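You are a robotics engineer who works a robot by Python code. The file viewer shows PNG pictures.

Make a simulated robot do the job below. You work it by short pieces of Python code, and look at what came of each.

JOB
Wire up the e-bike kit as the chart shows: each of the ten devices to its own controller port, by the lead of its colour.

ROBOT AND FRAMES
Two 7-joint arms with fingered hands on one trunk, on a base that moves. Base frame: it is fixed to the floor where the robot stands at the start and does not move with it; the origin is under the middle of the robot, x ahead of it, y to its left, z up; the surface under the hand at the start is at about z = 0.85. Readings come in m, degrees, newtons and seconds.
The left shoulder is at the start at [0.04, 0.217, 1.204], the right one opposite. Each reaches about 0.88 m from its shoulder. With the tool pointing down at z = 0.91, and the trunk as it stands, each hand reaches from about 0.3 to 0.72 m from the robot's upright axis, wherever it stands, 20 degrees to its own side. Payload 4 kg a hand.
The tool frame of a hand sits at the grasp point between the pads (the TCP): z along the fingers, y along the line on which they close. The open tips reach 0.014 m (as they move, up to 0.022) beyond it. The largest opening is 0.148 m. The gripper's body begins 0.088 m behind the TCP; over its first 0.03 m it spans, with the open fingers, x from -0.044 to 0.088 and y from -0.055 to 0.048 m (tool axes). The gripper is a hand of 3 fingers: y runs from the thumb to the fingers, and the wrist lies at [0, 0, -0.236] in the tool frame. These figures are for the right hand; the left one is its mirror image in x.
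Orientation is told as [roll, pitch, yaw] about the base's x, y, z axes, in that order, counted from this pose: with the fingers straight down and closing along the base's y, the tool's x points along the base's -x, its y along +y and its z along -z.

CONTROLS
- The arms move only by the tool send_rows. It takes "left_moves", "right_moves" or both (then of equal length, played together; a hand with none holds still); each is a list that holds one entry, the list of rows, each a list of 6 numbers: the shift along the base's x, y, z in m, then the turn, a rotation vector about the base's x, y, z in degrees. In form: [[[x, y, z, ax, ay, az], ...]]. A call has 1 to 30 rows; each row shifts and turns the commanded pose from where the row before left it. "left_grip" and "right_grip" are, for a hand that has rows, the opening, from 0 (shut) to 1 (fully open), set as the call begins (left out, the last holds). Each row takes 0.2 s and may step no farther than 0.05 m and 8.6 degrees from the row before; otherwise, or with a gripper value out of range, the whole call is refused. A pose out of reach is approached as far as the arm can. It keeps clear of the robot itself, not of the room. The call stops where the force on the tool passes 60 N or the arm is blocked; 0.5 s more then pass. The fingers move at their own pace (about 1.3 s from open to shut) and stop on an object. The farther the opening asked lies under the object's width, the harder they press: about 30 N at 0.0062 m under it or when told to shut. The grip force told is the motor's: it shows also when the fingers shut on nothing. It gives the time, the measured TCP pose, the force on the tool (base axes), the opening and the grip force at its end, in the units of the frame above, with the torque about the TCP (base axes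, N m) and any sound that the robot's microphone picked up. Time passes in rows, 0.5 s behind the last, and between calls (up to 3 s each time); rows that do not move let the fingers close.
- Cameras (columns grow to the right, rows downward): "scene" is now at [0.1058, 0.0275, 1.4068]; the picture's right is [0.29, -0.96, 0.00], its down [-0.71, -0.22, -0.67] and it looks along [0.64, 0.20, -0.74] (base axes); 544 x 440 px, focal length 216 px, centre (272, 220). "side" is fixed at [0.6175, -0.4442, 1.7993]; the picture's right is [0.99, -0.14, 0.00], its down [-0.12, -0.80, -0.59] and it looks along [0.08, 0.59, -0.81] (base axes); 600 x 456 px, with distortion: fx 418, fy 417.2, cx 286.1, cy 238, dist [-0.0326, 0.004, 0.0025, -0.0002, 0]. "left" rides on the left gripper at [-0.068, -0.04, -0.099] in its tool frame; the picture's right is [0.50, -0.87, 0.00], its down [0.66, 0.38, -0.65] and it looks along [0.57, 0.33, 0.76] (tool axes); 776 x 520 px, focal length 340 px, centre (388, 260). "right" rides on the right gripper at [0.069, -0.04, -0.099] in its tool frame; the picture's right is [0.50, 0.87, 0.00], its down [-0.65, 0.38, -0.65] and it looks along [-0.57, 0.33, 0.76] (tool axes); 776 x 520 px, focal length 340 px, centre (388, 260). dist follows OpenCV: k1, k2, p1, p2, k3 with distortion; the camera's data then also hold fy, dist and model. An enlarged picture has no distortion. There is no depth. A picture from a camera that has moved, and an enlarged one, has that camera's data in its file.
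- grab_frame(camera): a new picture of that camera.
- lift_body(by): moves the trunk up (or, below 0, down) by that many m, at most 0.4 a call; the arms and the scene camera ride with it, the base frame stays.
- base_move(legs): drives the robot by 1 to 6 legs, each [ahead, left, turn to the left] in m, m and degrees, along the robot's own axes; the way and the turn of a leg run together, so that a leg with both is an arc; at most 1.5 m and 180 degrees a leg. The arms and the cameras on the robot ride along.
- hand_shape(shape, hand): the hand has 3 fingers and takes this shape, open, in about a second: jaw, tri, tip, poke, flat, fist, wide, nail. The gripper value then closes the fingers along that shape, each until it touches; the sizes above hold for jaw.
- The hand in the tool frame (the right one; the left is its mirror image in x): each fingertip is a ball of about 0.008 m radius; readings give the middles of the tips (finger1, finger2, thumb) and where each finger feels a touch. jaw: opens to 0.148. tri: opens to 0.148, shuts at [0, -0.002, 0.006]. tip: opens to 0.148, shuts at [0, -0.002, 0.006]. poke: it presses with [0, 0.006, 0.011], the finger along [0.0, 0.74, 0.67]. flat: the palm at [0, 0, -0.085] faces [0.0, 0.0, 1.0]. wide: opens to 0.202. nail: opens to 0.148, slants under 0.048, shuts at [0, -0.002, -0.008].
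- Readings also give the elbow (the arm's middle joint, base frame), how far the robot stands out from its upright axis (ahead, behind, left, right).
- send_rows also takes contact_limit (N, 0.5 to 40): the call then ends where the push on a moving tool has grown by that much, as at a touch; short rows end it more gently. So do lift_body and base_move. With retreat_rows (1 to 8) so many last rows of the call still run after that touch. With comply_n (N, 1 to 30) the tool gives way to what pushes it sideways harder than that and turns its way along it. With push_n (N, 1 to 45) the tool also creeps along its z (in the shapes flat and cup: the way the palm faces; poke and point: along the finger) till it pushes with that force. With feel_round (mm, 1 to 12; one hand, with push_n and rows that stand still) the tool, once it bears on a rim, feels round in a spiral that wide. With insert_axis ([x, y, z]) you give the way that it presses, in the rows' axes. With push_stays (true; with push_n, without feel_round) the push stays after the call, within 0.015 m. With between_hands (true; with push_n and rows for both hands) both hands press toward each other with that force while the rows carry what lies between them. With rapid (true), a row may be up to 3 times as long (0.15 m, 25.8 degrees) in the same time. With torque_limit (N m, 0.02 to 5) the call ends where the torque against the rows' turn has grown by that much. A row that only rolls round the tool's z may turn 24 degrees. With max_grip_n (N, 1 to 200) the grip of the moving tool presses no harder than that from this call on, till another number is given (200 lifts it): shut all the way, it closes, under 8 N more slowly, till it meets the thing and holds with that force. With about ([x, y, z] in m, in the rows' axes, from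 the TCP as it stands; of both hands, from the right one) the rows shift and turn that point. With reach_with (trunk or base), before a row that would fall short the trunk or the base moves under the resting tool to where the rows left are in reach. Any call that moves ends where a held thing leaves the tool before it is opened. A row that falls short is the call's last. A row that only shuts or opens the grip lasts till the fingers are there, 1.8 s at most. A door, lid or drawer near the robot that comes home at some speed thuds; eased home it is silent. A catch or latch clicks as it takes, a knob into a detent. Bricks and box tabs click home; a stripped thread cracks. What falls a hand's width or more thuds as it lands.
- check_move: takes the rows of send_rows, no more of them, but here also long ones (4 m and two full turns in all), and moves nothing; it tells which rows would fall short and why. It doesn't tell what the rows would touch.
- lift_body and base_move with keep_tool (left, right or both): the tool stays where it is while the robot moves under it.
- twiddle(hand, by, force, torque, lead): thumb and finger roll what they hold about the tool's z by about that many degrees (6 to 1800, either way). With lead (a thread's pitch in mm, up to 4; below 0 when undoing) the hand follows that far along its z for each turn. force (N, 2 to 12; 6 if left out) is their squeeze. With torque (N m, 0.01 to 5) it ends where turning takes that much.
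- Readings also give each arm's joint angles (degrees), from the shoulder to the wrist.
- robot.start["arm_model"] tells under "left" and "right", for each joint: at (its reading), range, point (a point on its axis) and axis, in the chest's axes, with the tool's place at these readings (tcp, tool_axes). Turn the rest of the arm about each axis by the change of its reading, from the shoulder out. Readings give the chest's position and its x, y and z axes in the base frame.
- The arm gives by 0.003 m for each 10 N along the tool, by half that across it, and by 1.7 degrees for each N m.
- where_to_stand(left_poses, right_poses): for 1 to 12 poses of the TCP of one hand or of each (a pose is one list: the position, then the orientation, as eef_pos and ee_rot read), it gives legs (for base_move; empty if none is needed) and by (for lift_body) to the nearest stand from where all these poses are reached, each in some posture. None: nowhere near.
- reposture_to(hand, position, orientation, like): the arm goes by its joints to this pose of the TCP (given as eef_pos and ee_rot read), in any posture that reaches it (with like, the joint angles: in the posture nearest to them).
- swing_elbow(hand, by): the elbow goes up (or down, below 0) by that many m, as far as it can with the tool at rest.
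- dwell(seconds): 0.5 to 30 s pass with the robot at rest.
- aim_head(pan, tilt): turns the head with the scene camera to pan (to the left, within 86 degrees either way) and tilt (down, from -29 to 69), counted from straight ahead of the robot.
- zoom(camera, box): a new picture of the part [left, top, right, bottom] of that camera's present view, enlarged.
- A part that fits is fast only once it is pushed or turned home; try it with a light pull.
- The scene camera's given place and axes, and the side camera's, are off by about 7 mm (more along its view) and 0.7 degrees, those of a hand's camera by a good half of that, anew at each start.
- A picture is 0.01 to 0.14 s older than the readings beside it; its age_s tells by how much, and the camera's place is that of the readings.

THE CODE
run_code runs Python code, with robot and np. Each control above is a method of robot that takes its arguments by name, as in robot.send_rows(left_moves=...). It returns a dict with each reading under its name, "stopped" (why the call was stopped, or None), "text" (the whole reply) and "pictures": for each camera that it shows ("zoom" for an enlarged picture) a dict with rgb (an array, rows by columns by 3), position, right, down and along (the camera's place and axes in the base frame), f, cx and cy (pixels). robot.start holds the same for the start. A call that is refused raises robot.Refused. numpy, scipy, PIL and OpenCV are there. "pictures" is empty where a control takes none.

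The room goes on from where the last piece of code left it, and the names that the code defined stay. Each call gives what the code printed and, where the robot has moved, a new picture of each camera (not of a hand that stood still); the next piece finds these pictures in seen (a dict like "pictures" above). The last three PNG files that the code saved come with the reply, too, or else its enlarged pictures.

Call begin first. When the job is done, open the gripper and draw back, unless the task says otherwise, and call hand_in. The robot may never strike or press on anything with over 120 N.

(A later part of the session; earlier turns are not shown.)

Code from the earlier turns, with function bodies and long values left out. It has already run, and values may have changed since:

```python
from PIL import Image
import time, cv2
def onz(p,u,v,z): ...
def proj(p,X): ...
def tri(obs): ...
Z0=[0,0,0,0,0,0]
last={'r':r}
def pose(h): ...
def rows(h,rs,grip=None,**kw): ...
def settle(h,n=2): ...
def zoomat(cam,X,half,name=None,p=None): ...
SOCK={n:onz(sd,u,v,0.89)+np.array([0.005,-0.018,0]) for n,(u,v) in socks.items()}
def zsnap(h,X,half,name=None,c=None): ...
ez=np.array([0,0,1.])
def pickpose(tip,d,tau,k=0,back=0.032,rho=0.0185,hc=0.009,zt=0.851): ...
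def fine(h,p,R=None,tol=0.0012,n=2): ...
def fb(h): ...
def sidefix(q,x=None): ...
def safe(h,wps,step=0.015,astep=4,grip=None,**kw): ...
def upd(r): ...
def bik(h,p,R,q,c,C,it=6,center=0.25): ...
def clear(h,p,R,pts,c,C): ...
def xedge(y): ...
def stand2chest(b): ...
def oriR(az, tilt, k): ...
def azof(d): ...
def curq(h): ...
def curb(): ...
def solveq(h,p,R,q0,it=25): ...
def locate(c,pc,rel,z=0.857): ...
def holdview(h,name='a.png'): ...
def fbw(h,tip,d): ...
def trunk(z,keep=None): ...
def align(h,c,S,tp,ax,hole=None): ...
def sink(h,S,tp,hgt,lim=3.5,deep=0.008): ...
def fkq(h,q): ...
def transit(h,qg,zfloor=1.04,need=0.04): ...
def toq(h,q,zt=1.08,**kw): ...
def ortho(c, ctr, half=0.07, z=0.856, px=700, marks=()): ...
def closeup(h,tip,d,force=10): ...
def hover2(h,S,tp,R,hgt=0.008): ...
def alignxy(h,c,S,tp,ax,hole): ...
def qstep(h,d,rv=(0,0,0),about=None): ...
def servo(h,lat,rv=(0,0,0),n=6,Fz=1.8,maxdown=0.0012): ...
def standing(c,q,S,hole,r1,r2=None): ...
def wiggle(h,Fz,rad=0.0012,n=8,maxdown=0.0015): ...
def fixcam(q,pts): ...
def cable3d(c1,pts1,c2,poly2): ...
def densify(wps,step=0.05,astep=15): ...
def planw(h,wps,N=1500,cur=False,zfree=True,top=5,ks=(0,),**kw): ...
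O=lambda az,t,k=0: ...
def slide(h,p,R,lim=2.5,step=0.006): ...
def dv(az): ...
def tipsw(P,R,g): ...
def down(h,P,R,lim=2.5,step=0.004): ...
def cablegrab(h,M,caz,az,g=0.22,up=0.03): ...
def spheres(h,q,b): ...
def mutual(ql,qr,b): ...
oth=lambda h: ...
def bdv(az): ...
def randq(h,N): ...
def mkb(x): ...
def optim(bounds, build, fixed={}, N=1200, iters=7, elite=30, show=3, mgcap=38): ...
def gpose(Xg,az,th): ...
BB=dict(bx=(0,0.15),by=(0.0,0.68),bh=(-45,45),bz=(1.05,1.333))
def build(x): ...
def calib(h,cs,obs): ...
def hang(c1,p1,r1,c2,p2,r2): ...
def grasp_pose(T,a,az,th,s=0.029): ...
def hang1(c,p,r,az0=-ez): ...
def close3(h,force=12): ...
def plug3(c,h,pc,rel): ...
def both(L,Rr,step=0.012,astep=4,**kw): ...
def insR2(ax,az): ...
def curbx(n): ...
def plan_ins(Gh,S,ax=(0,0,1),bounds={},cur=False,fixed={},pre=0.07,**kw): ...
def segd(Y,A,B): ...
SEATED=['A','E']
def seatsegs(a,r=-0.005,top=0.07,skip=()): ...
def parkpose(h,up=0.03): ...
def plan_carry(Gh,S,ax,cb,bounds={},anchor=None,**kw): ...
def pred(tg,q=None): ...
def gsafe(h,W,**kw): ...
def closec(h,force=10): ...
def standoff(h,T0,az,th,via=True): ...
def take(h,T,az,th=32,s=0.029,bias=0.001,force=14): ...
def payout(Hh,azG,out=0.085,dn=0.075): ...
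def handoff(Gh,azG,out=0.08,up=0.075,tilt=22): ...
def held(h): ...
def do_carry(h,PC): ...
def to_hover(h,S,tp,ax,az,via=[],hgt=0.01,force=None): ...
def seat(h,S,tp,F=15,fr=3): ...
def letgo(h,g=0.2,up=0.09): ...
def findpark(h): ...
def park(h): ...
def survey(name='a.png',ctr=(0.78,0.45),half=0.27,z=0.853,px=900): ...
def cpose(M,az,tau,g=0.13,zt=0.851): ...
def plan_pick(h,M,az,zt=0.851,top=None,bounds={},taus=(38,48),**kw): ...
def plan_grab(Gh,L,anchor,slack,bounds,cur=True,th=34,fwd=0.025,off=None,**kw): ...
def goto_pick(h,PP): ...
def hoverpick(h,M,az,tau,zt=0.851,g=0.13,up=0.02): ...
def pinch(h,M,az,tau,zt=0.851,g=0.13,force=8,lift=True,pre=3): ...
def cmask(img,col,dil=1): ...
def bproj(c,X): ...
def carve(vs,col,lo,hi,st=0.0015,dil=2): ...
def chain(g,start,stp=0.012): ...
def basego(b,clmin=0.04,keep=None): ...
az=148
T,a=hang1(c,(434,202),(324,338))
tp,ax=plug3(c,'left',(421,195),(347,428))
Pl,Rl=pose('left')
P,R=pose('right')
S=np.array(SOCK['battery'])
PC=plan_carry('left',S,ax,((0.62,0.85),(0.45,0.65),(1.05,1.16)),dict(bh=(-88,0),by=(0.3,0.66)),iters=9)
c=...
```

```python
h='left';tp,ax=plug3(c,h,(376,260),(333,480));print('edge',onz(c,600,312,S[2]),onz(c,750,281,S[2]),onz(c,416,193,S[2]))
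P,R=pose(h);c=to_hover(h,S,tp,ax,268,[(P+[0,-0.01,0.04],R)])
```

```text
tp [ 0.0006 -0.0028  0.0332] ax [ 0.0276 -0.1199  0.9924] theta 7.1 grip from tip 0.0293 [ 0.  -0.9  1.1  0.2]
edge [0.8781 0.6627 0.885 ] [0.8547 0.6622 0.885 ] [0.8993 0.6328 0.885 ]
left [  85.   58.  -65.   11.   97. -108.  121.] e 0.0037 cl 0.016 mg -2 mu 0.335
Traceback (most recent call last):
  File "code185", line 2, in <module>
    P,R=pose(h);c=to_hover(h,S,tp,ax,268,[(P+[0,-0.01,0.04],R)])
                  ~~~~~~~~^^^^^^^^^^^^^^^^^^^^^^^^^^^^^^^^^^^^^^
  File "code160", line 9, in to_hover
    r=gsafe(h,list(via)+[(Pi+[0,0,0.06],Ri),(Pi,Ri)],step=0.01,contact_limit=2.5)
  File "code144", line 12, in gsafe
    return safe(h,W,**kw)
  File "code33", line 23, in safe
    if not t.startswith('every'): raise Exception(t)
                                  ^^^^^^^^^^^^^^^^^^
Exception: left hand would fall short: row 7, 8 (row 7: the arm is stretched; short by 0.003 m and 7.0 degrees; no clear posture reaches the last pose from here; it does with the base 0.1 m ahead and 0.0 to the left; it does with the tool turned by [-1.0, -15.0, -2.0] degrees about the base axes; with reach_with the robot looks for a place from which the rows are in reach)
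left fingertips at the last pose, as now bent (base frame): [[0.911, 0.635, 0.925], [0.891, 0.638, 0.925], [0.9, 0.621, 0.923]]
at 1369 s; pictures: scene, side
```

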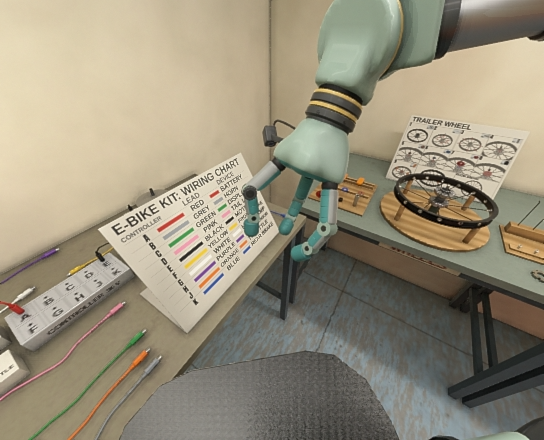

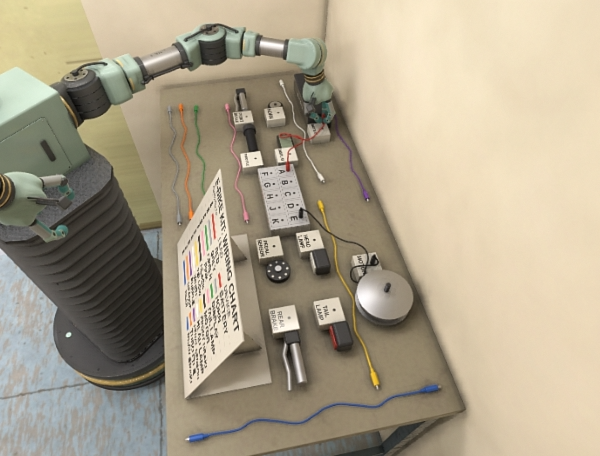

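```python
P,R=pose(h);c=to_hover(h,S,tp,ax,152,[(P+[0,-0.005,0.03],R)])
```

```text
left [  79.   67.  -60.   23.  109. -107.    6.] e 0.0 cl 0.051 mg 7 mu 0.353
left t 1377.2 pos [0.8993, 0.632, 0.9278] rot [6.6, -1.4, -118.1] F [-0.1, -0.1, -0.8] gap 0.0144 gf 22.3 stop None
  gap 0.0144 gf 22.3 F [-0.1, -0.1, -0.8] tips [[-0.0093, 0.0034, 0.0046], [0.0102, 0.0076, 0.0044], [-0.0001, -0.0103, 0.0036]] touch [[-0.0048, 0.0024, 0.0036], [0.0059, 0.0044, 0.0035], [-0.001, -0.005, 0.0047]]
hole [400.1951 195.1467] pin [384.8923 234.6514] rel [342.0052 454.0739]
at 1377 s; pictures: scene, left, side, a.png
```

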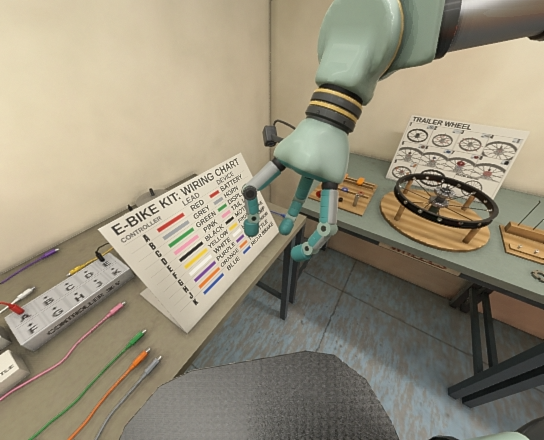

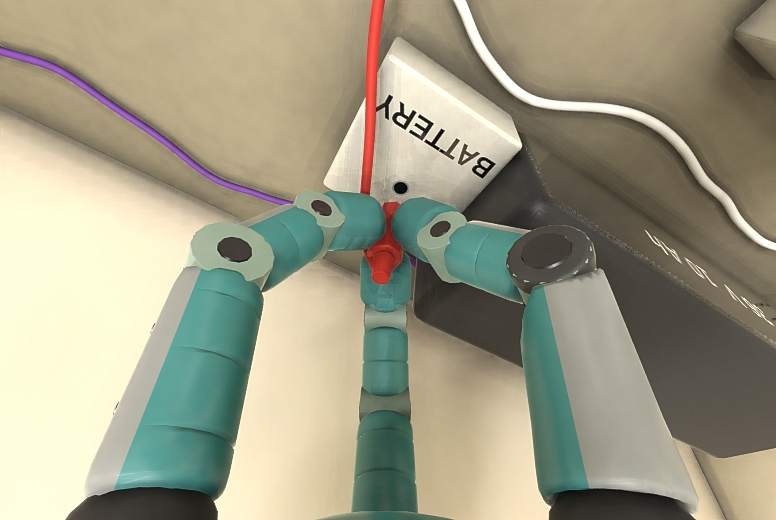

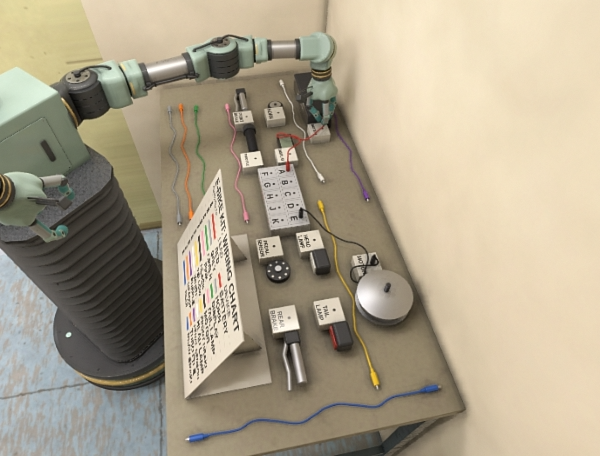

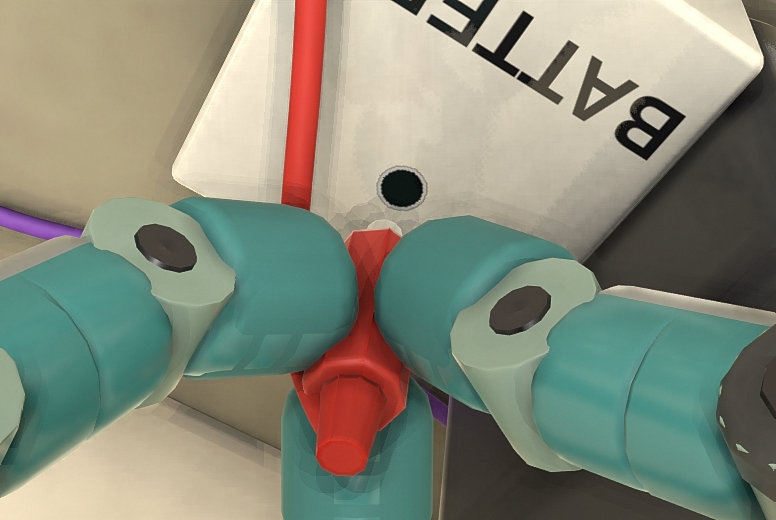

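```python
P,R=pose(h);best=[]
for dy in [0,0.04,0.08]:
  for dh in [0,-7,-14]:
    for z_ in [1.08,1.165]:
        b=curb()+[0,dy,dh,0];b[3]=z_;b[0]=xedge(b[1])-0.297;c_,C_=stand2chest(b[None]);q_,e,pts=bik(h,(P-[0,0,0.025])[None],R[None],curq(h)[None],c_,C_,it=15)
        best.append((round(q_[0,3]),dy,dh,z_,round(clear(h,(P-[0,0,0.025])[None],R[None],pts,c_,C_)[0],3)))
print(sorted(best)[::-1][:8])
b=curb()+[0,0.08,-10,0];b[0]=xedge(b[1])-0.297
safe(h,[(P+[0,-0.005,0.03],R)]);basego(b,keep=h);print(curq(h));c=to_hover(h,S,tp,ax,152)
```

```text
[(48, 0.08, -14, 1.165, np.float64(0.051)), (47, 0.08, -14, 1.08, np.float64(0.051)), (45, 0.08, -7, 1.165, np.float64(0.051)), (45, 0.04, -14, 1.165, np.float64(0.051)), (44, 0.08, -7, 1.08, np.float64(0.051)), (44, 0.04, -14, 1.08, np.float64(0.051)), (42, 0.04, -7, 1.165, np.float64(0.051)), (40, 0.04, -7, 1.08, np.float64(0.051))]
base path tr 0.067 14
base [  0.0691   0.4755 -55.6      1.17  ] None
[  95.3   84.4  -90.6   48.2  123.4 -105.9   25.1]
left [  80.   85.  -80.   47.  123. -100.   21.] e 0.0 cl 0.051 mg 34 mu 0.389
left t 1388.9 pos [0.9, 0.6324, 0.9285] rot [6.9, -1.6, -118.0] F [-0.7, 0.4, 0.1] gap 0.0143 gf 21.9 stop None
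  gap 0.0143 gf 21.9 F [-0.7, 0.4, 0.1] tips [[-0.0093, 0.0034, 0.0046], [0.0102, 0.0076, 0.0044], [-0.0001, -0.0103, 0.0036]] touch [[-0.0052, 0.0021, 0.0036], [0.0056, 0.0043, 0.0042], [0.0006, -0.0057, 0.0047]]
hole [402.4544 197.3363] pin [387.8923 249.5514] rel [345.0052 468.9739]
at 1389 s; pictures: scene, right, side, a.png
```

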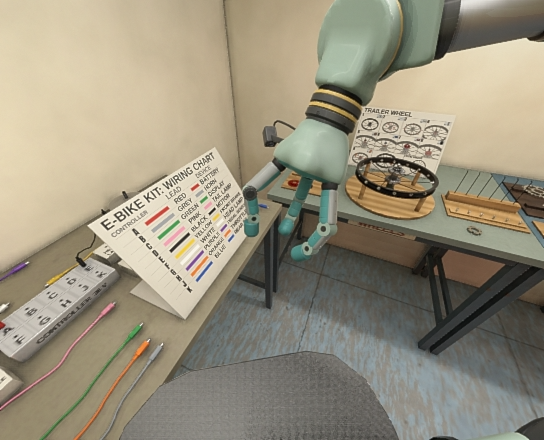

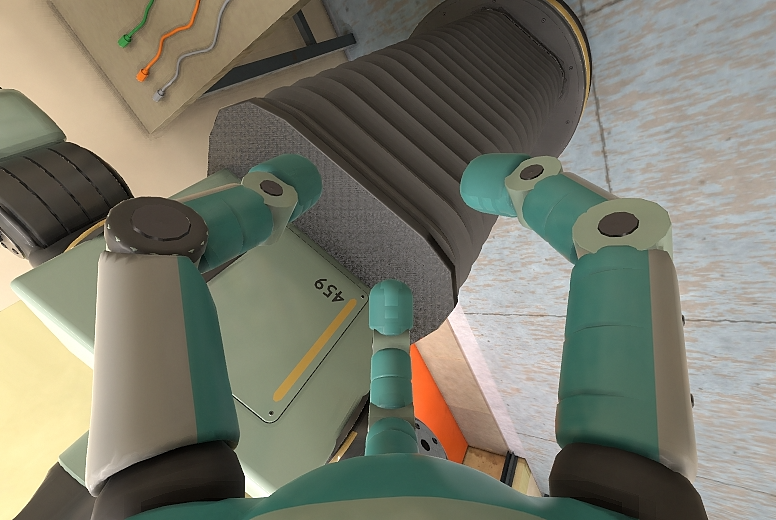

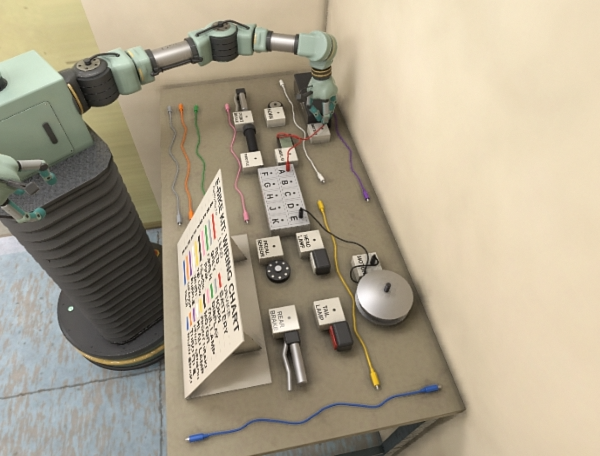

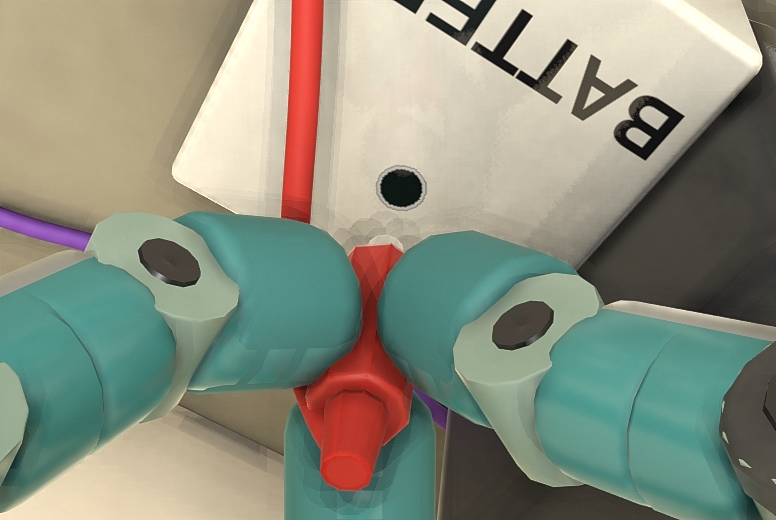

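```python
def insert(h,c,name,pin,rel,hole,force=26,g=0.2):
    global tp,ax
    S=np.array(SOCK[name]);tp,ax=plug3(c,h,pin,rel);hg=align(h,c,S,tp,ax,hole);rows(h,[Z0]*2,grip=0,max_grip_n=force)
    sink(h,S,tp,hg,lim=3)
    if not held(h): print('GRIP CHANGED');return False
    ok=seat(h,S,tp)
    if ok: SEATED.append(name);letgo(h,g=g)
    else: holdview(h,'a.png')
    print(name,'SEATED' if ok else 'NOT seated');return ok
ok=insert(h,c,'battery',(386,251),(345,469),(402,187.5),g=0.16)
if ok:
    P,R=pose(h);gsafe(h,[(P+[-0.06,-0.02,0.1],O(160,20))],step=0.015);trunk(1.333);park('left');q=survey(ctr=(0.72,0.6),half=0.34)
```

```text
tp [ 0.0008 -0.0024  0.0335] ax [ 0.0329 -0.1093  0.9935] theta 6.6 grip from tip 0.0294 [ 0.  -0.7  0.9  0.1]
hole px [402.  187.5] vs map [-0.0014 -0.001   0.    ] tip-hole [0.0031 0.0007 0.0105] tilt [-0.   0.7  0. ]
stop stopped in row 12 (left hand): the force on the tool changed by as muc tip rel [-0.0019 -0.0014 -0.0037] F [0.56, 0.2, -0.55]
  gap 0.0147 gf 26.1 F [-0.4, 0.3, -0.9] tips [[-0.0093, 0.0034, 0.0046], [0.0102, 0.0076, 0.0044], [0.0003, -0.0098, 0.0032]] touch [[-0.0055, 0.0015, 0.0031], [0.0055, 0.0044, 0.0042], [0.0008, -0.0064, 0.0047]]
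   HEARD snap
STOP stopped in row 5 (left hand): it sank and bears again, or is held from two sides; the commanded pose is now the measured one
['the left tool went since the first touch: [0.0012, -0.0003, -0.0062]'] tip rel [-0.0009 -0.0007 -0.0116] [-1.3, 0.3, 4.6]
  gap 0.0153 gf 25.9 F [-1.3, 0.3, 4.6] tips [[-0.0093, 0.0034, 0.0046], [0.0097, 0.0071, 0.0025], [-0.0002, -0.0102, 0.0026]] touch [[-0.0053, 0.002, 0.0031], [0.0055, 0.0035, 0.0027], [-0.0008, -0.0057, 0.0034]]
left t 1404.8 pos [0.8978, 0.6322, 0.994] rot [6.3, -1.1, -117.9] F [0.4, 0.1, 0.3] gap 0.0229 gf 0.1 stop None
battery SEATED
left [  94.   97.  -66.   85.  122. -124.   63.] e 0.0 cl 0.089 mg 40 mu 0.4
trunk [0.0687, 0.4747, 1.3308] None
transit score 0.067 [[148.0, 30.0, -125.0, 113.0, 142.0, -76.0, 50.0]]
at 1413 s; pictures: scene, right, left, side, a.png
```

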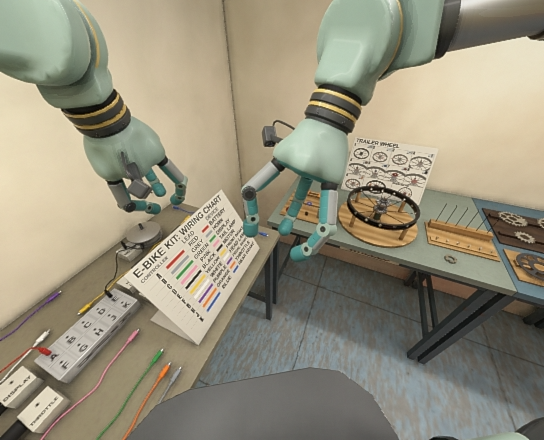

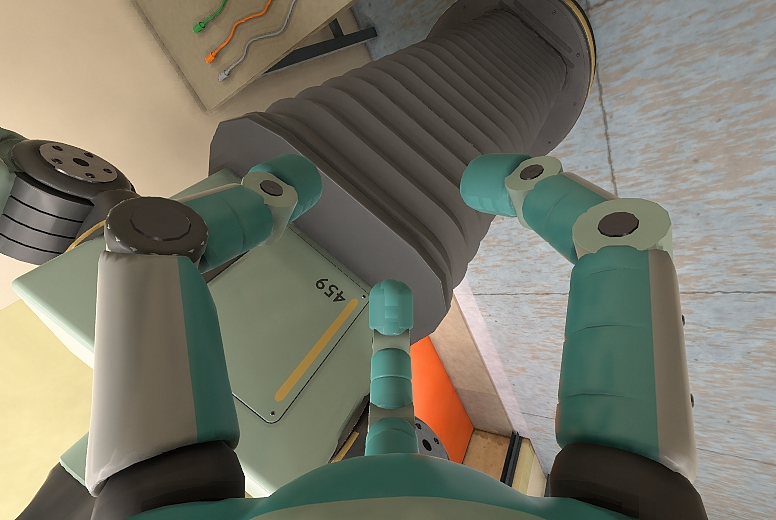

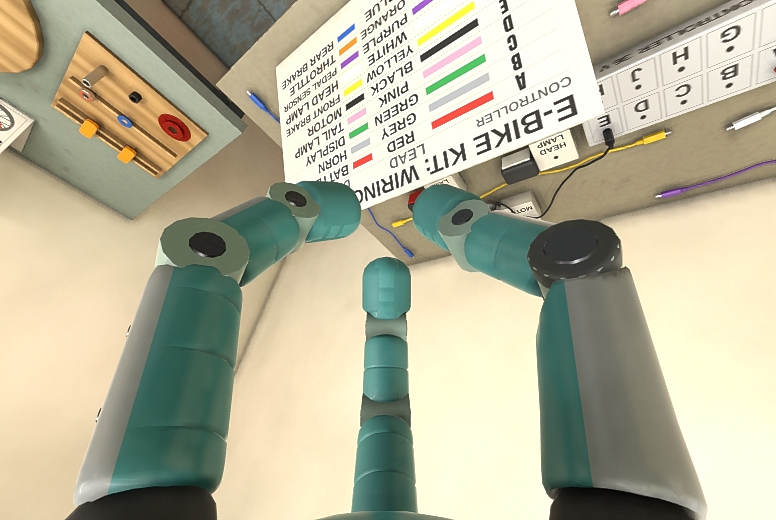

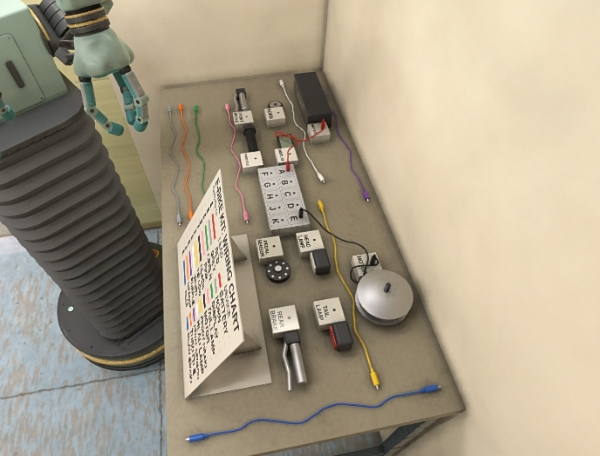

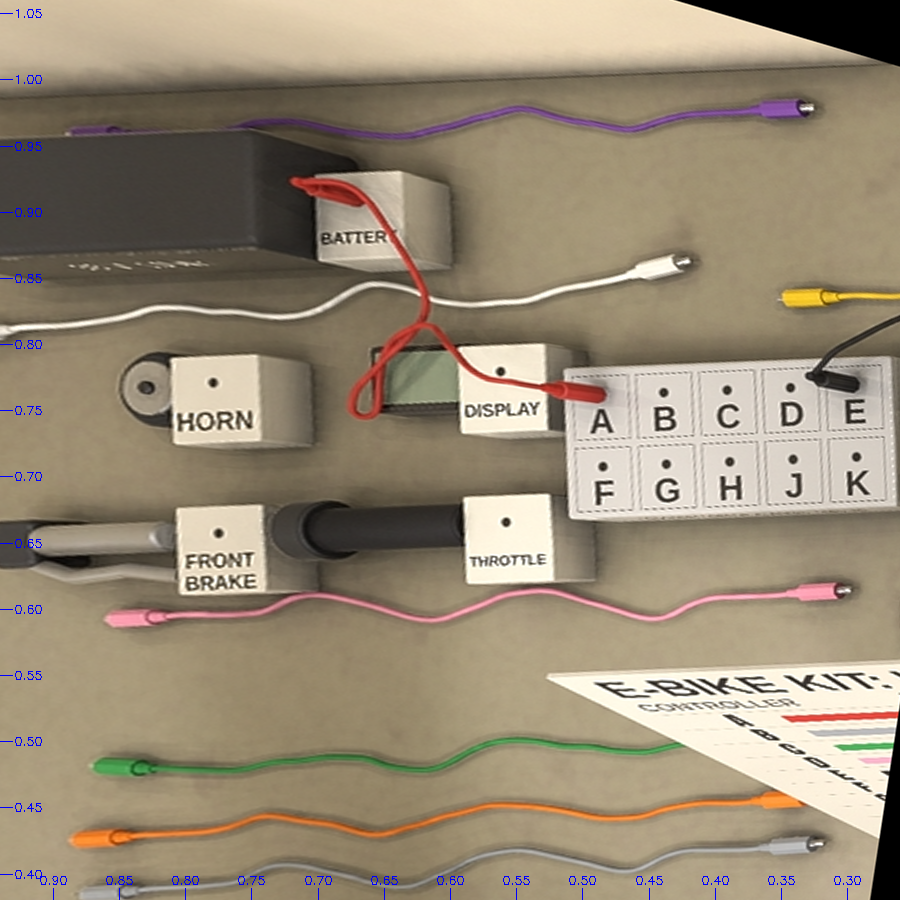

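```python
def ppose(tip,az,tau=46,g=0.19,back=0.032,zt=0.851):
    return pickpose(np.r_[tip[:2],zt],dv(az),tau,back=back,rho=0.0085+g*0.148*0.47,zt=zt)[0],O(az,-tau)
def plan_pinch(h,tip,az,after=[],tau=46,bounds={},**kw):
    P,R=ppose(tip,az,tau);W=densify([(P+[0,0,0.12],R),(P,R),(P+[0,0,0.05],R)]+[(np.array(a,float),b_) for a,b_ in after],0.14,30)
    def build(x):
        b=mkb(x);return [dict(b=b,allow=0.02*(p[2]<0.93),**{h:(p,R_)}) for p,R_ in W],np.zeros(len(b))
    return optim(dict(dict(BB,bh=(-85,85)),**bounds),build,**dict(dict(N=500,iters=5),**kw))
def sideplug(pin,rel,q): return locate(q,pin,rel)
q=sidefix(zoomat('side',np.array([0.86,0.44,0.857]),18,'a.png'))
PP=plan_pinch('left',(0.862,0.417),-80,[((0.88,0.30,1.0),O(-80,-46)),((0.86,0.08,1.03),O(-70,-46)),((0.83,0.03,1.15),O(-60,-46)),((0.80,0.15,1.45),O(-50,-46))])
# canonical double take
def plan_double(Ph='left',**kw):
    Qh=oth(Ph);s=1 if Ph=='left' else -1
    def build(x):
        b=mkb(x);n=len(b);Xg=np.c_[x['gx'],x['gy'],x['gz']];top=Xg+[0,0,0.51];A=lambda a:180-(180-a)*s
        GQ=gpose(Xg,A(x['qaz']),31);GP=gpose(Xg,A(x['paz']),31);RP=oriR(A(x['pa'])+180,-46,0);RQ=oriR(A(x['qa']),x['qt'],0);ey=np.array([0,s,0.])
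        so=lambda G_:(G_[0]-G_[1][:,:,2]*0.07,G_[1])
        return [dict(b=b,**{Ph:(top,RP),Qh:so(GQ)}),dict(b=b,**{Qh:GQ}),dict(b=b,**{Ph:(Xg+[0,0,0.27]+ey*0.15,RP),Qh:(Xg+[0,0,0.25]-ey*0.13,GQ[1])}),dict(b=b,**{Ph:(Xg+[0,0,0.05]+ey*0.06,RP),Qh:(top,RQ)})],np.zeros(n)
    return optim(dict(BB,bz=(1.33,1.333),bh=(-15,25),by=(0.3,0.55),gx=(0.48,0.62),gy=(0.42,0.6),gz=(0.96,1.0),qaz=(240,320),paz=(110,160),pa=(100,170),qa=(220,320),qt=(10,45)),build,**kw)
PD=plan_double(iters=7)
```

```text
score 40.1 mg 38 cl 0.046 mu 1.000 err 0.0000 b [  0.072   0.436 -55.289   1.265] {'bx': 0.0, 'by': 0.44, 'bh': -55.29, 'bz': 1.27}
   left [ 46.  91. -71.  66. -43.  55. -95.] [ 132.   45. -100.   57. -118.   95.  -12.]
score 47.1 mg 43 cl 0.064 mu 0.189 err 0.0000 b [-0.064  0.369  8.367  1.333] {'bx': 0.14, 'by': 0.37, 'bh': 8.37, 'bz': 1.33, 'gx': 0.52, 'gy': 0.44, 'gz': 0.97, 'qaz': 240.0, 'paz': 139.4, 'pa': 127.07, 'qa': 220.0, 'qt': 44.83}
   left [119.  21. -80.  69. -90.  85. -30.] [  72.   36.  -89.   91. -109.   40.  -19.]
   right [ 67.  31. -74. 100.  87. -80.  37.] [ 117.   20.  -71.   82.  118. -101.   66.]
at 1413 s; pictures: a.png
```

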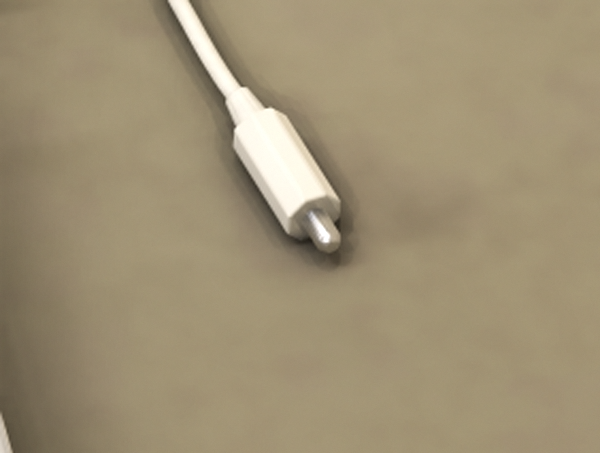

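```python
tip,d=locate(q,(330,241),(237,95))
def goto_pick(h,PP,g=0.19):
    s=PP['steps'];trunk(1.333);basego(s[0]['b']);toq(h,s[0]['q'+h]);trunk(s[0]['b'][3],h);gsafe(h,[s[0][h]],step=0.02,grip=g)
def ppick(h,tip,az,tau=46,g=0.19,back=0.032):
    P,R=ppose(tip,az,tau,g,back);d=dv(az)
    r=gsafe(h,[(P+[0,0,0.06],R),(P+[0,0,0.018],R)],step=0.01,grip=g,contact_limit=2.5)
    if r['stopped']: raise Exception('touched early')
    fine(h,P+[0,0,0.018],R,tol=0.0007);c0=zsnap(h,tip-0.025*d,150)
    upd(robot.send_rows(**{h+'_moves':[[[0,0,-0.002,0,0,0]]*13]},contact_limit=3));settle(h,1);dz=pose(h)[0]-P;print('landed',dz.round(4));fbw(h,tip,d)
    ok=dz[2]<0.003 and closeup(h,tip,d)
    c1=holdview(h,None);im=c1['rgb'].copy();im[:173,:259]=cv2.resize(c0['rgb'],(259,173),interpolation=cv2.INTER_AREA);Image.fromarray(im).save('a.png');return ok,c0
goto_pick('left',PP);ok,c0=ppick('left',tip,azof(d))
```

```text
tip [0.8631 0.4129 0.857 ] az -76.1 len 0.0489
base path tr 0.136 99
base [  0.0706   0.4381 -55.9      1.3319] None
transit score 0.063 [[96.0, 61.0, -95.0, 91.0, 48.0, -10.0, -20.0], [44.0, 92.0, -66.0, 68.0, -46.0, 56.0, -92.0]]
trunk [0.072, 0.4353, 1.267] None
left [ 42.  91. -68.  66. -41.  54. -96.] e 0.0 cl 0.063 mg 53 mu 0.402
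left [  30.   82.  -68.   59.  -25.   45. -106.] e 0.0 cl 0.055 mg 47 mu 0.395
landed [-0.002   0.0002 -0.0013]
  gap 0.027 gf 0.0 Fz 3.0 tips [[17.1, 32.8, 8.5], [-21.1, 32.6, 7.8], [-1.8, 9.9, 32.1]] touch [[13.3, 29.2, -0.1], [-17.2, 28.2, -0.1], None]
  gap 0.0109 gf 10.4 Fz -0.2 tips [[8.4, 27.0, 14.5], [-11.6, 27.4, 14.1], [-1.5, 22.4, 22.5]] touch [[5.2, 24.1, 8.2], [-7.3, 23.2, 8.2], None]
  gap 0.0109 gf 9.9 Fz 0.0 tips [[9.0, 27.0, 32.2], [-11.0, 27.4, 31.8], [-0.9, 22.4, 40.2]] touch [[5.5, 23.7, 26.0], [-6.4, 23.1, 26.3], None]
HELD
at 1450 s; pictures: scene, right, left, side, a.png
```

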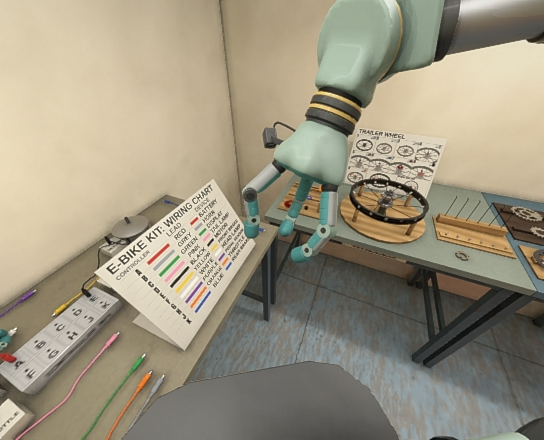

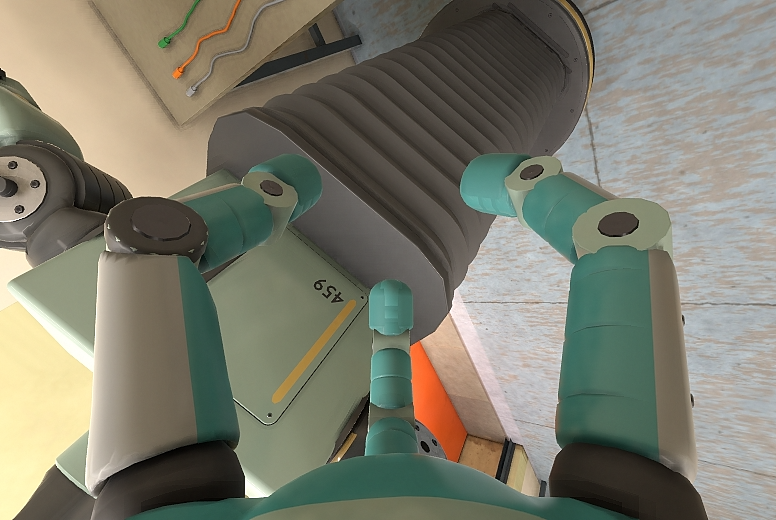

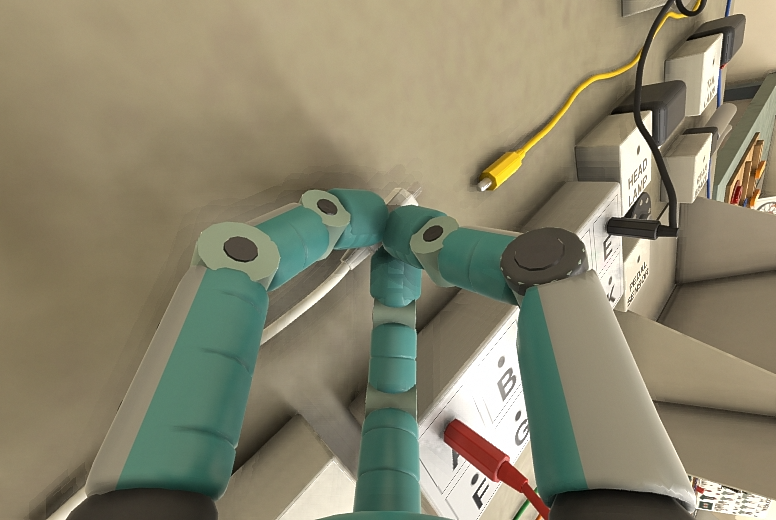

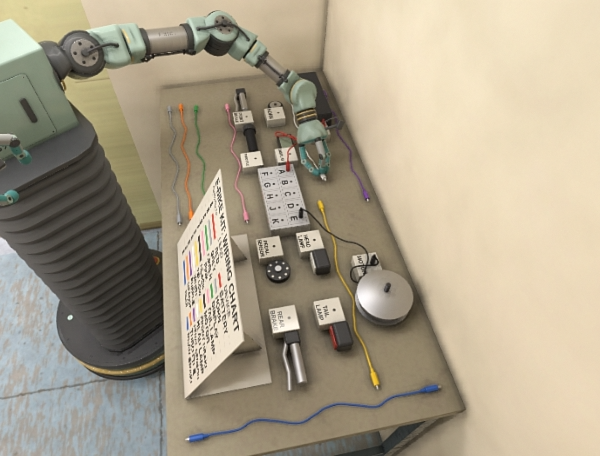

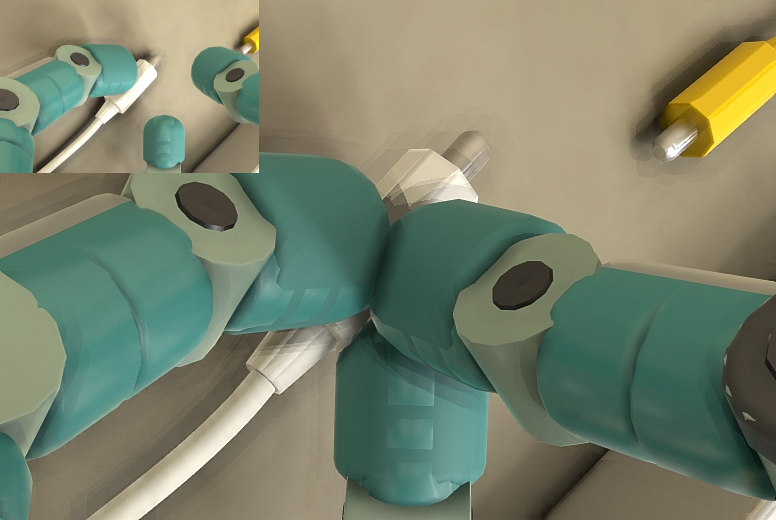

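```python
h='left'
r=gsafe(h,[(np.array([0.88,0.30,0.99]),O(-78,-46)),(np.array([0.87,0.18,1.02]),O(-75,-46)),(np.array([0.86,0.08,1.04]),O(-70,-46)),(np.array([0.84,0.03,1.12]),O(-62,-46))],step=0.008,contact_limit=2);fb(h)
if not r['stopped']:
    r=gsafe(h,[(np.array([0.85,0.12,1.30]),O(-55,-46)),(np.array([0.84,0.22,1.42]),O(-50,-46)),(np.array([0.76,0.33,1.49]),O(-50,-46))],step=0.008,contact_limit=2);fb(h)
```

```text
left [  90.   45.  -88.   56. -110.   54.   -7.] e 0.0 cl 0.048 mg 41 mu 0.304
  gap 0.0108 gf 10.0 F [0.4, 0.1, -0.5] tips [[-0.0097, 0.0016, 0.0041], [0.0103, 0.0022, 0.0041], [0.0002, -0.0074, 0.0019]] touch [[-0.0054, 0.0036, 0.0115], [0.0062, 0.003, 0.0116], None]
left [ 149.   63.  -97.   77. -131.  121.  -25.] e 0.0 cl 0.112 mg 21 mu 0.309
  gap 0.0105 gf 9.9 F [0.5, -0.1, -0.6] tips [[-0.0097, 0.0017, 0.0055], [0.0103, 0.0022, 0.0041], [-0.0003, -0.0056, 0.0017]] touch [[-0.0061, 0.0034, 0.0116], [0.0057, 0.0035, 0.0114], None]
at 1497 s; pictures: scene, left, side
```

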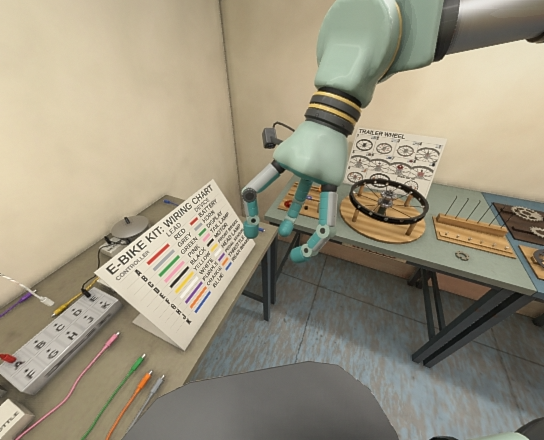

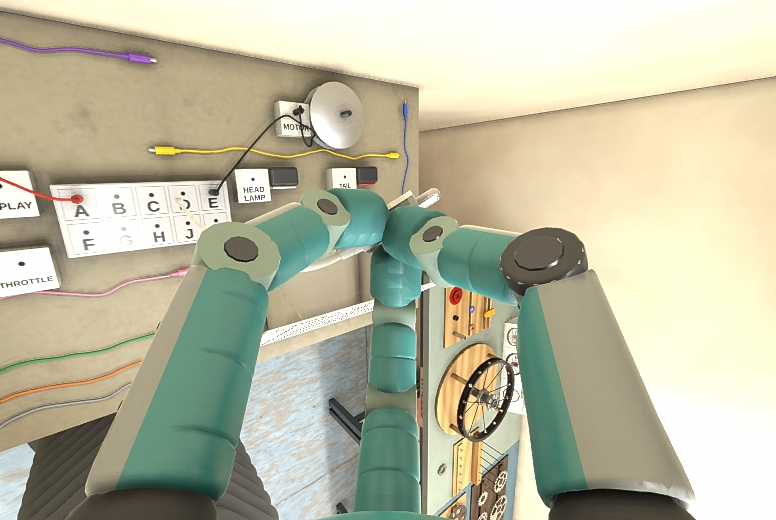

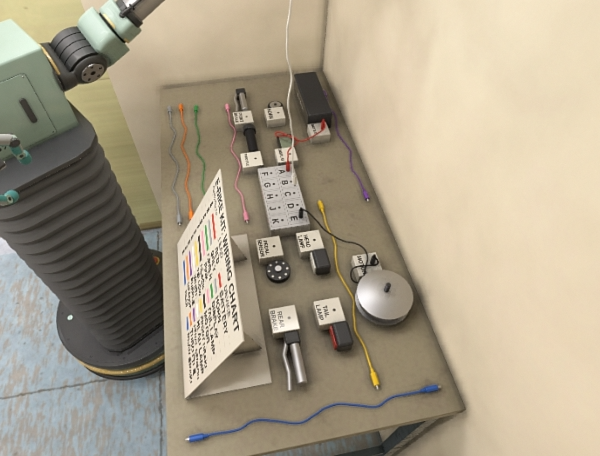

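```python
CAN=dict(b=np.array([0.02,0.37,10,1.333]),xy=np.array([0.56,0.47]),qaz=262,paz=138)
def to_can(h,az):
    trunk(1.333,h);P,R=pose(h)
    gsafe(h,[(np.array([0.64,0.44,1.50]),R)],step=0.01,contact_limit=2);basego(CAN['b'],keep=h)
    gsafe(h,[(np.r_[CAN['xy']+0.015*dv(az)[:2],1.50],O(az,-46))],step=0.01,contact_limit=2);fb(h);print(curq(h))
to_can('left',-53)
upd(robot.aim_head(pan=0,tilt=30))
Pg,Rg=grasp_pose(np.r_[CAN['xy'],0.96],-ez,CAN['qaz'],31);Pv=Pg-Rg[:,2]*0.07+dv(CAN['qaz'])*0.12+[0,0,0.1]
qq,e=solveq('right',Pv,Rg,[90,30,-90,90,-95,90,110]);print(qq,e);transit('right',qq);rows('right',[Z0]*3,grip=0.42)
z=zoomat('scene',np.r_[CAN['xy'],1.0],45,'a.png');q=sidefix(zoomat('side',np.r_[CAN['xy'],1.0],35,'b.png'))
```

```text
HEARD thud
trunk [0.0727, 0.4329, 1.332] the held thing left the tool; the commanded pose is now the measured one
left [ 161.   80.  -89.  111. -145.  154.  -29.] e 0.0 cl 0.23 mg 9 mu 0.383
base path rt 0.1 10
base [ 0.0205  0.3668 12.6     1.3331] None
left [118.  20. -73.  72. -94.  90. -30.] e 0.0 cl 0.16 mg 38 mu 0.084
  gap 0.0004 gf 9.7 F [0.7, -0.8, 0.4] tips [[-0.006, 0.0034, 0.006], [0.0057, 0.0035, 0.0056], [0.0005, -0.0071, 0.0061]] touch None
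[116.6  19.5 -68.9  71.9 -98.1  94.  -31. ]
[  81.3984   53.7766  -74.0592  112.922  -108.9228   82.9895  144.571 ] 8.442334038509406e-09
transit score 0.045 [[126.0, 44.0, -97.0, 115.0, -78.0, 83.0, 44.0], [81.0, 54.0, -74.0, 113.0, -109.0, 83.0, 145.0]]
at 1535 s; pictures: scene, right, left, side, a.png, b.png
```

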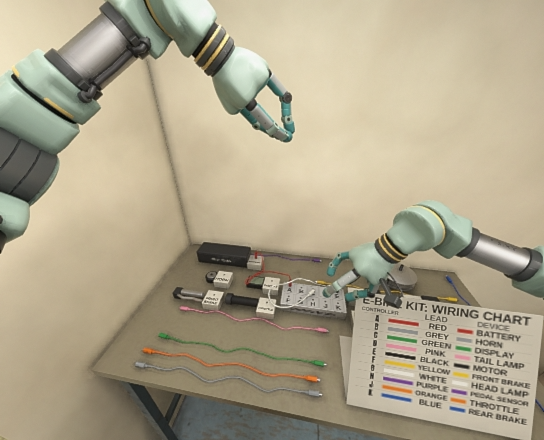

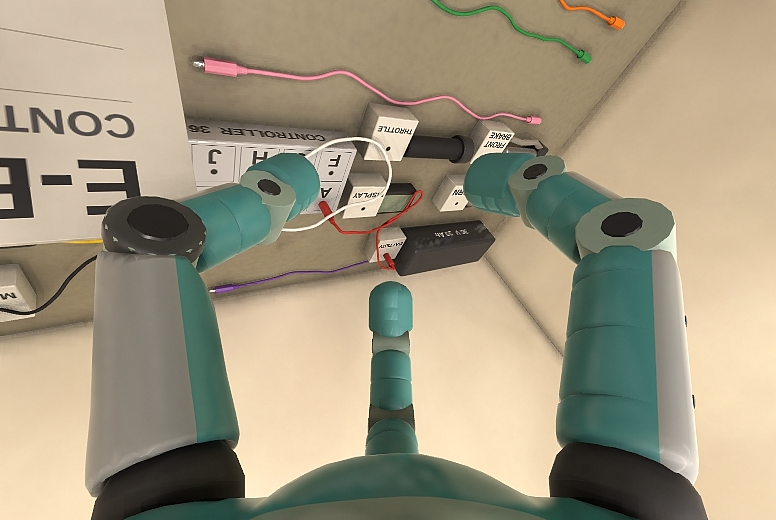

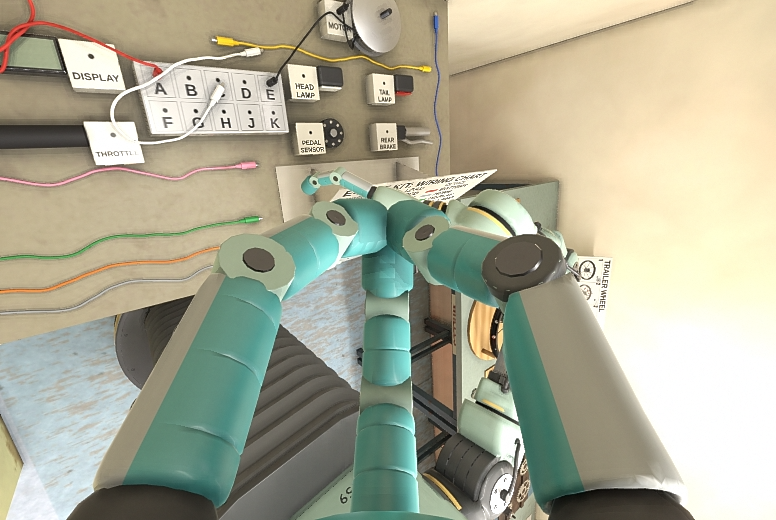

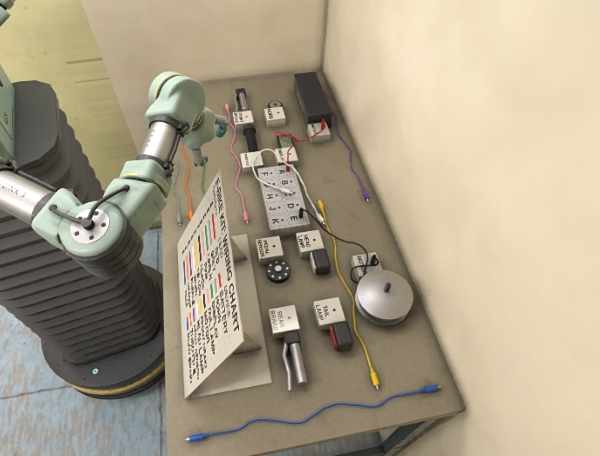

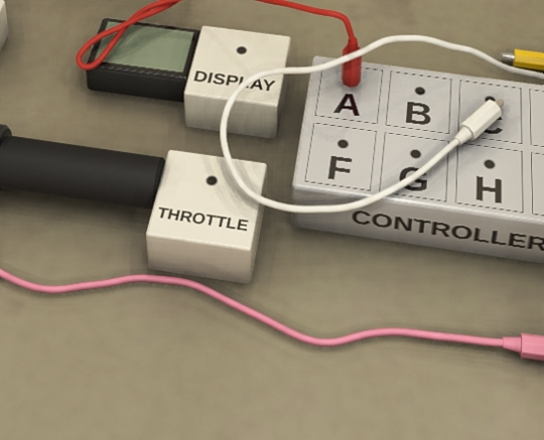

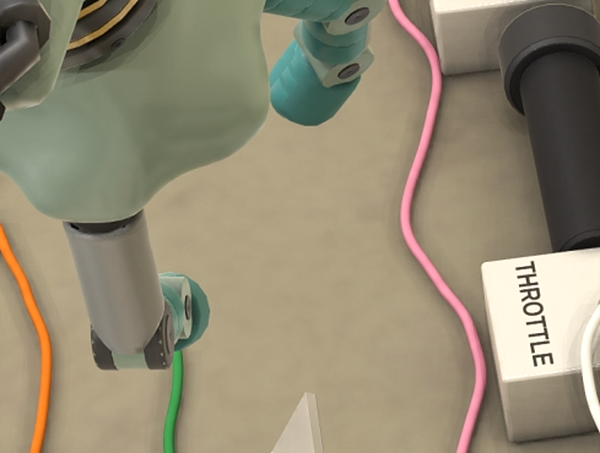

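```python
_trunk=trunk
def trunk(z,keep=None):
    t0=last['r']['time_s'];_trunk(z,keep)
    if last['r']['time_s']!=t0 and last['r']['stopped']: raise Exception(last['r']['stopped'])
z=zoomat('scene',np.array([0.76,0.42,0.90]),34,'a.png');q=sidefix(zoomat('side',np.array([0.76,0.42,0.90]),48,'b.png'))
for n in ['B','D','F','H','throttle','display','K']: print(n,proj(z,SOCK[n]).round(0),proj(q,SOCK[n]).round(0))
```

```text
B [311. 246.] [300. 240.]
D [501. 273.] [339. 384.]
F [207. 316.] [178. 187.]
H [404. 346.] [210. 326.]
throttle [ 30. 364.] [80. 96.]
display [ 72. 189.] [293.  68.]
K [608. 377.] [246. 478.]
at 1535 s; pictures: a.png, b.png
```

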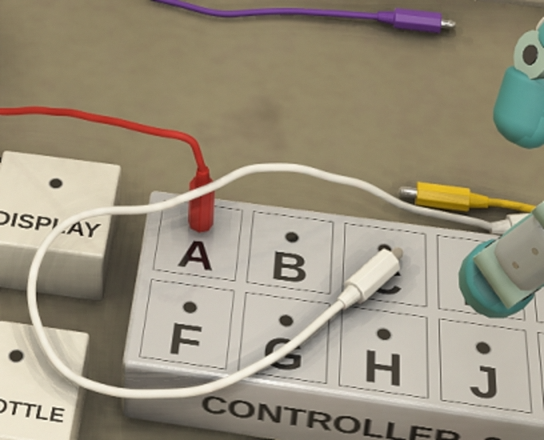

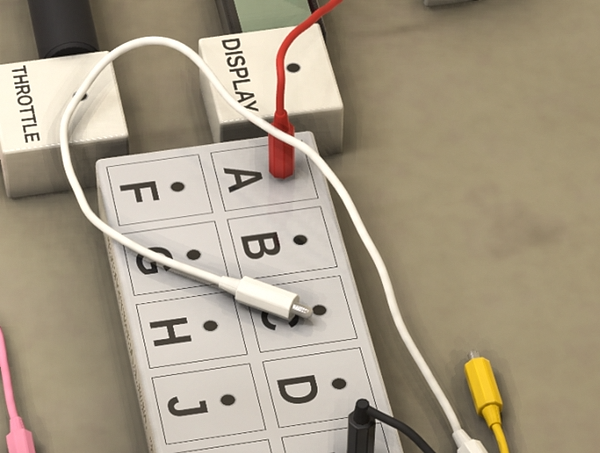

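```python
zf=fixcam(z,[('B',292,237),('F',190,307),('H',384,334),('J',483,348),('throttle',16,356),('display',55,183)])
X=cable3d(zf,[(150,210),(100,213),(60,232),(35,275),(37,325),(60,365),(100,388),(160,395),(220,382)],q,[(290,138),(245,112),(215,75),(190,50),(155,40),(115,52),(85,85),(66,125),(70,170),(90,215),(130,245),(180,268)])
print(tri([(zf,340,305),(q,222,282)]))
```

```text
fixcam [-0.006  -0.0006  0.0058 -0.001   0.0028 -0.014 ] 0.8
(150, 210) [0.7638 0.4756 0.8872] [0.0, 0.0]
(100, 213) [0.7276 0.4953 0.9186] [0.0, 0.0]
(60, 232) [0.703  0.5101 0.9287] [0.0, 0.0]
(35, 275) [0.6851 0.5184 0.9173] [0.0001, 0.0001]
(37, 325) [0.6681 0.5138 0.9039] [0.0001, 0.0001]
(60, 365) [0.6564 0.5003 0.8937] [0.0, 0.0]
(100, 388) [0.6533 0.4809 0.887 ] [0.0001, 0.0001]
(160, 395) [0.6567 0.4534 0.8849] [0.0, 0.0]
(220, 382) [0.6631 0.4268 0.8931] [0.0, 0.0]
(array([0.7156, 0.3762, 0.8964]), [0.0002, 0.0002])
at 1535 s; pictures: none, as the robot has not moved
```

```python
def waitpose(h):
    az=CAN['paz'] if h=='left' else CAN['qaz'];Pg,Rg=grasp_pose(np.r_[CAN['xy'],0.98],-ez,az,31);return Pg-Rg[:,2]*0.07+dv(az)*0.12+[0,0,0.08],Rg
QW={'left':[80,30,-85,100,90,-70,35],'right':[90,30,-90,90,-95,90,110]}
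def towait(h):
    P,R=waitpose(h);qq,e=solveq(h,P,R,QW[h]);transit(h,qq);rows(h,[Z0]*2,grip=0.42)
towait('left')
def cgrab(h,M,az,tilt=0,g=0.24,dz=-0.004,shift=(0,0,0),up=0.07):
    R=O(az,tilt);Pc=np.array(M)-R[:,2]*0.006+[0,0,dz]+np.array(shift)
    gsafe(h,[(Pc+[0,0,up+0.05],R),(Pc+[0,0,0.03],R)],step=0.012,grip=g,contact_limit=2.5);fine(h,Pc+[0,0,0.03],R);st=down(h,Pc,R)
    closec(h);holdview(h,'a.png');return last['r'][h+'_finger_gap']
gap=cgrab('right',(0.706,0.508,0.927),240,shift=dv(240)*0.003)
P,R=pose('right');r=gsafe('right',[(P+[-0.01,-0.02,0.08],R),(np.array([0.70,0.42,1.15]),O(240,10))],step=0.01,contact_limit=2);fb('right')
```

```text
transit score 0.04 [[103.0, 35.0, -75.0, 99.0, 3.0, 7.0, 8.0], [88.0, 50.0, -81.0, 128.0, 104.0, -80.0, 48.0]]
Traceback (most recent call last):
  File "code195", line 6, in <module>
    towait('left')
    ~~~~~~^^^^^^^^
  File "code195", line 5, in towait
    P,R=waitpose(h);qq,e=solveq(h,P,R,QW[h]);transit(h,qq);rows(h,[Z0]*2,grip=0.42)
                                             ~~~~~~~^^^^^^
  File "code76", line 30, in transit
    r=upd(robot.reposture_to(hand=h,position=list(map(float,p)),orientation=list(map(float,R2rpy(R))),like=list(map(float,q))))
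          ~~~~~~~~~~~~~~~~~~^^^^^^^^^^^^^^^^^^^^^^^^^^^^^^^^^^^^^^^^^^^^^^^^^^^^^^^^^^^^^^^^^^^^^^^^^^^^^^^^^^^^^^^^^^^^^^^^^^
Refused: it found no way there; nothing moved
at 1535 s; pictures: scene, side
```

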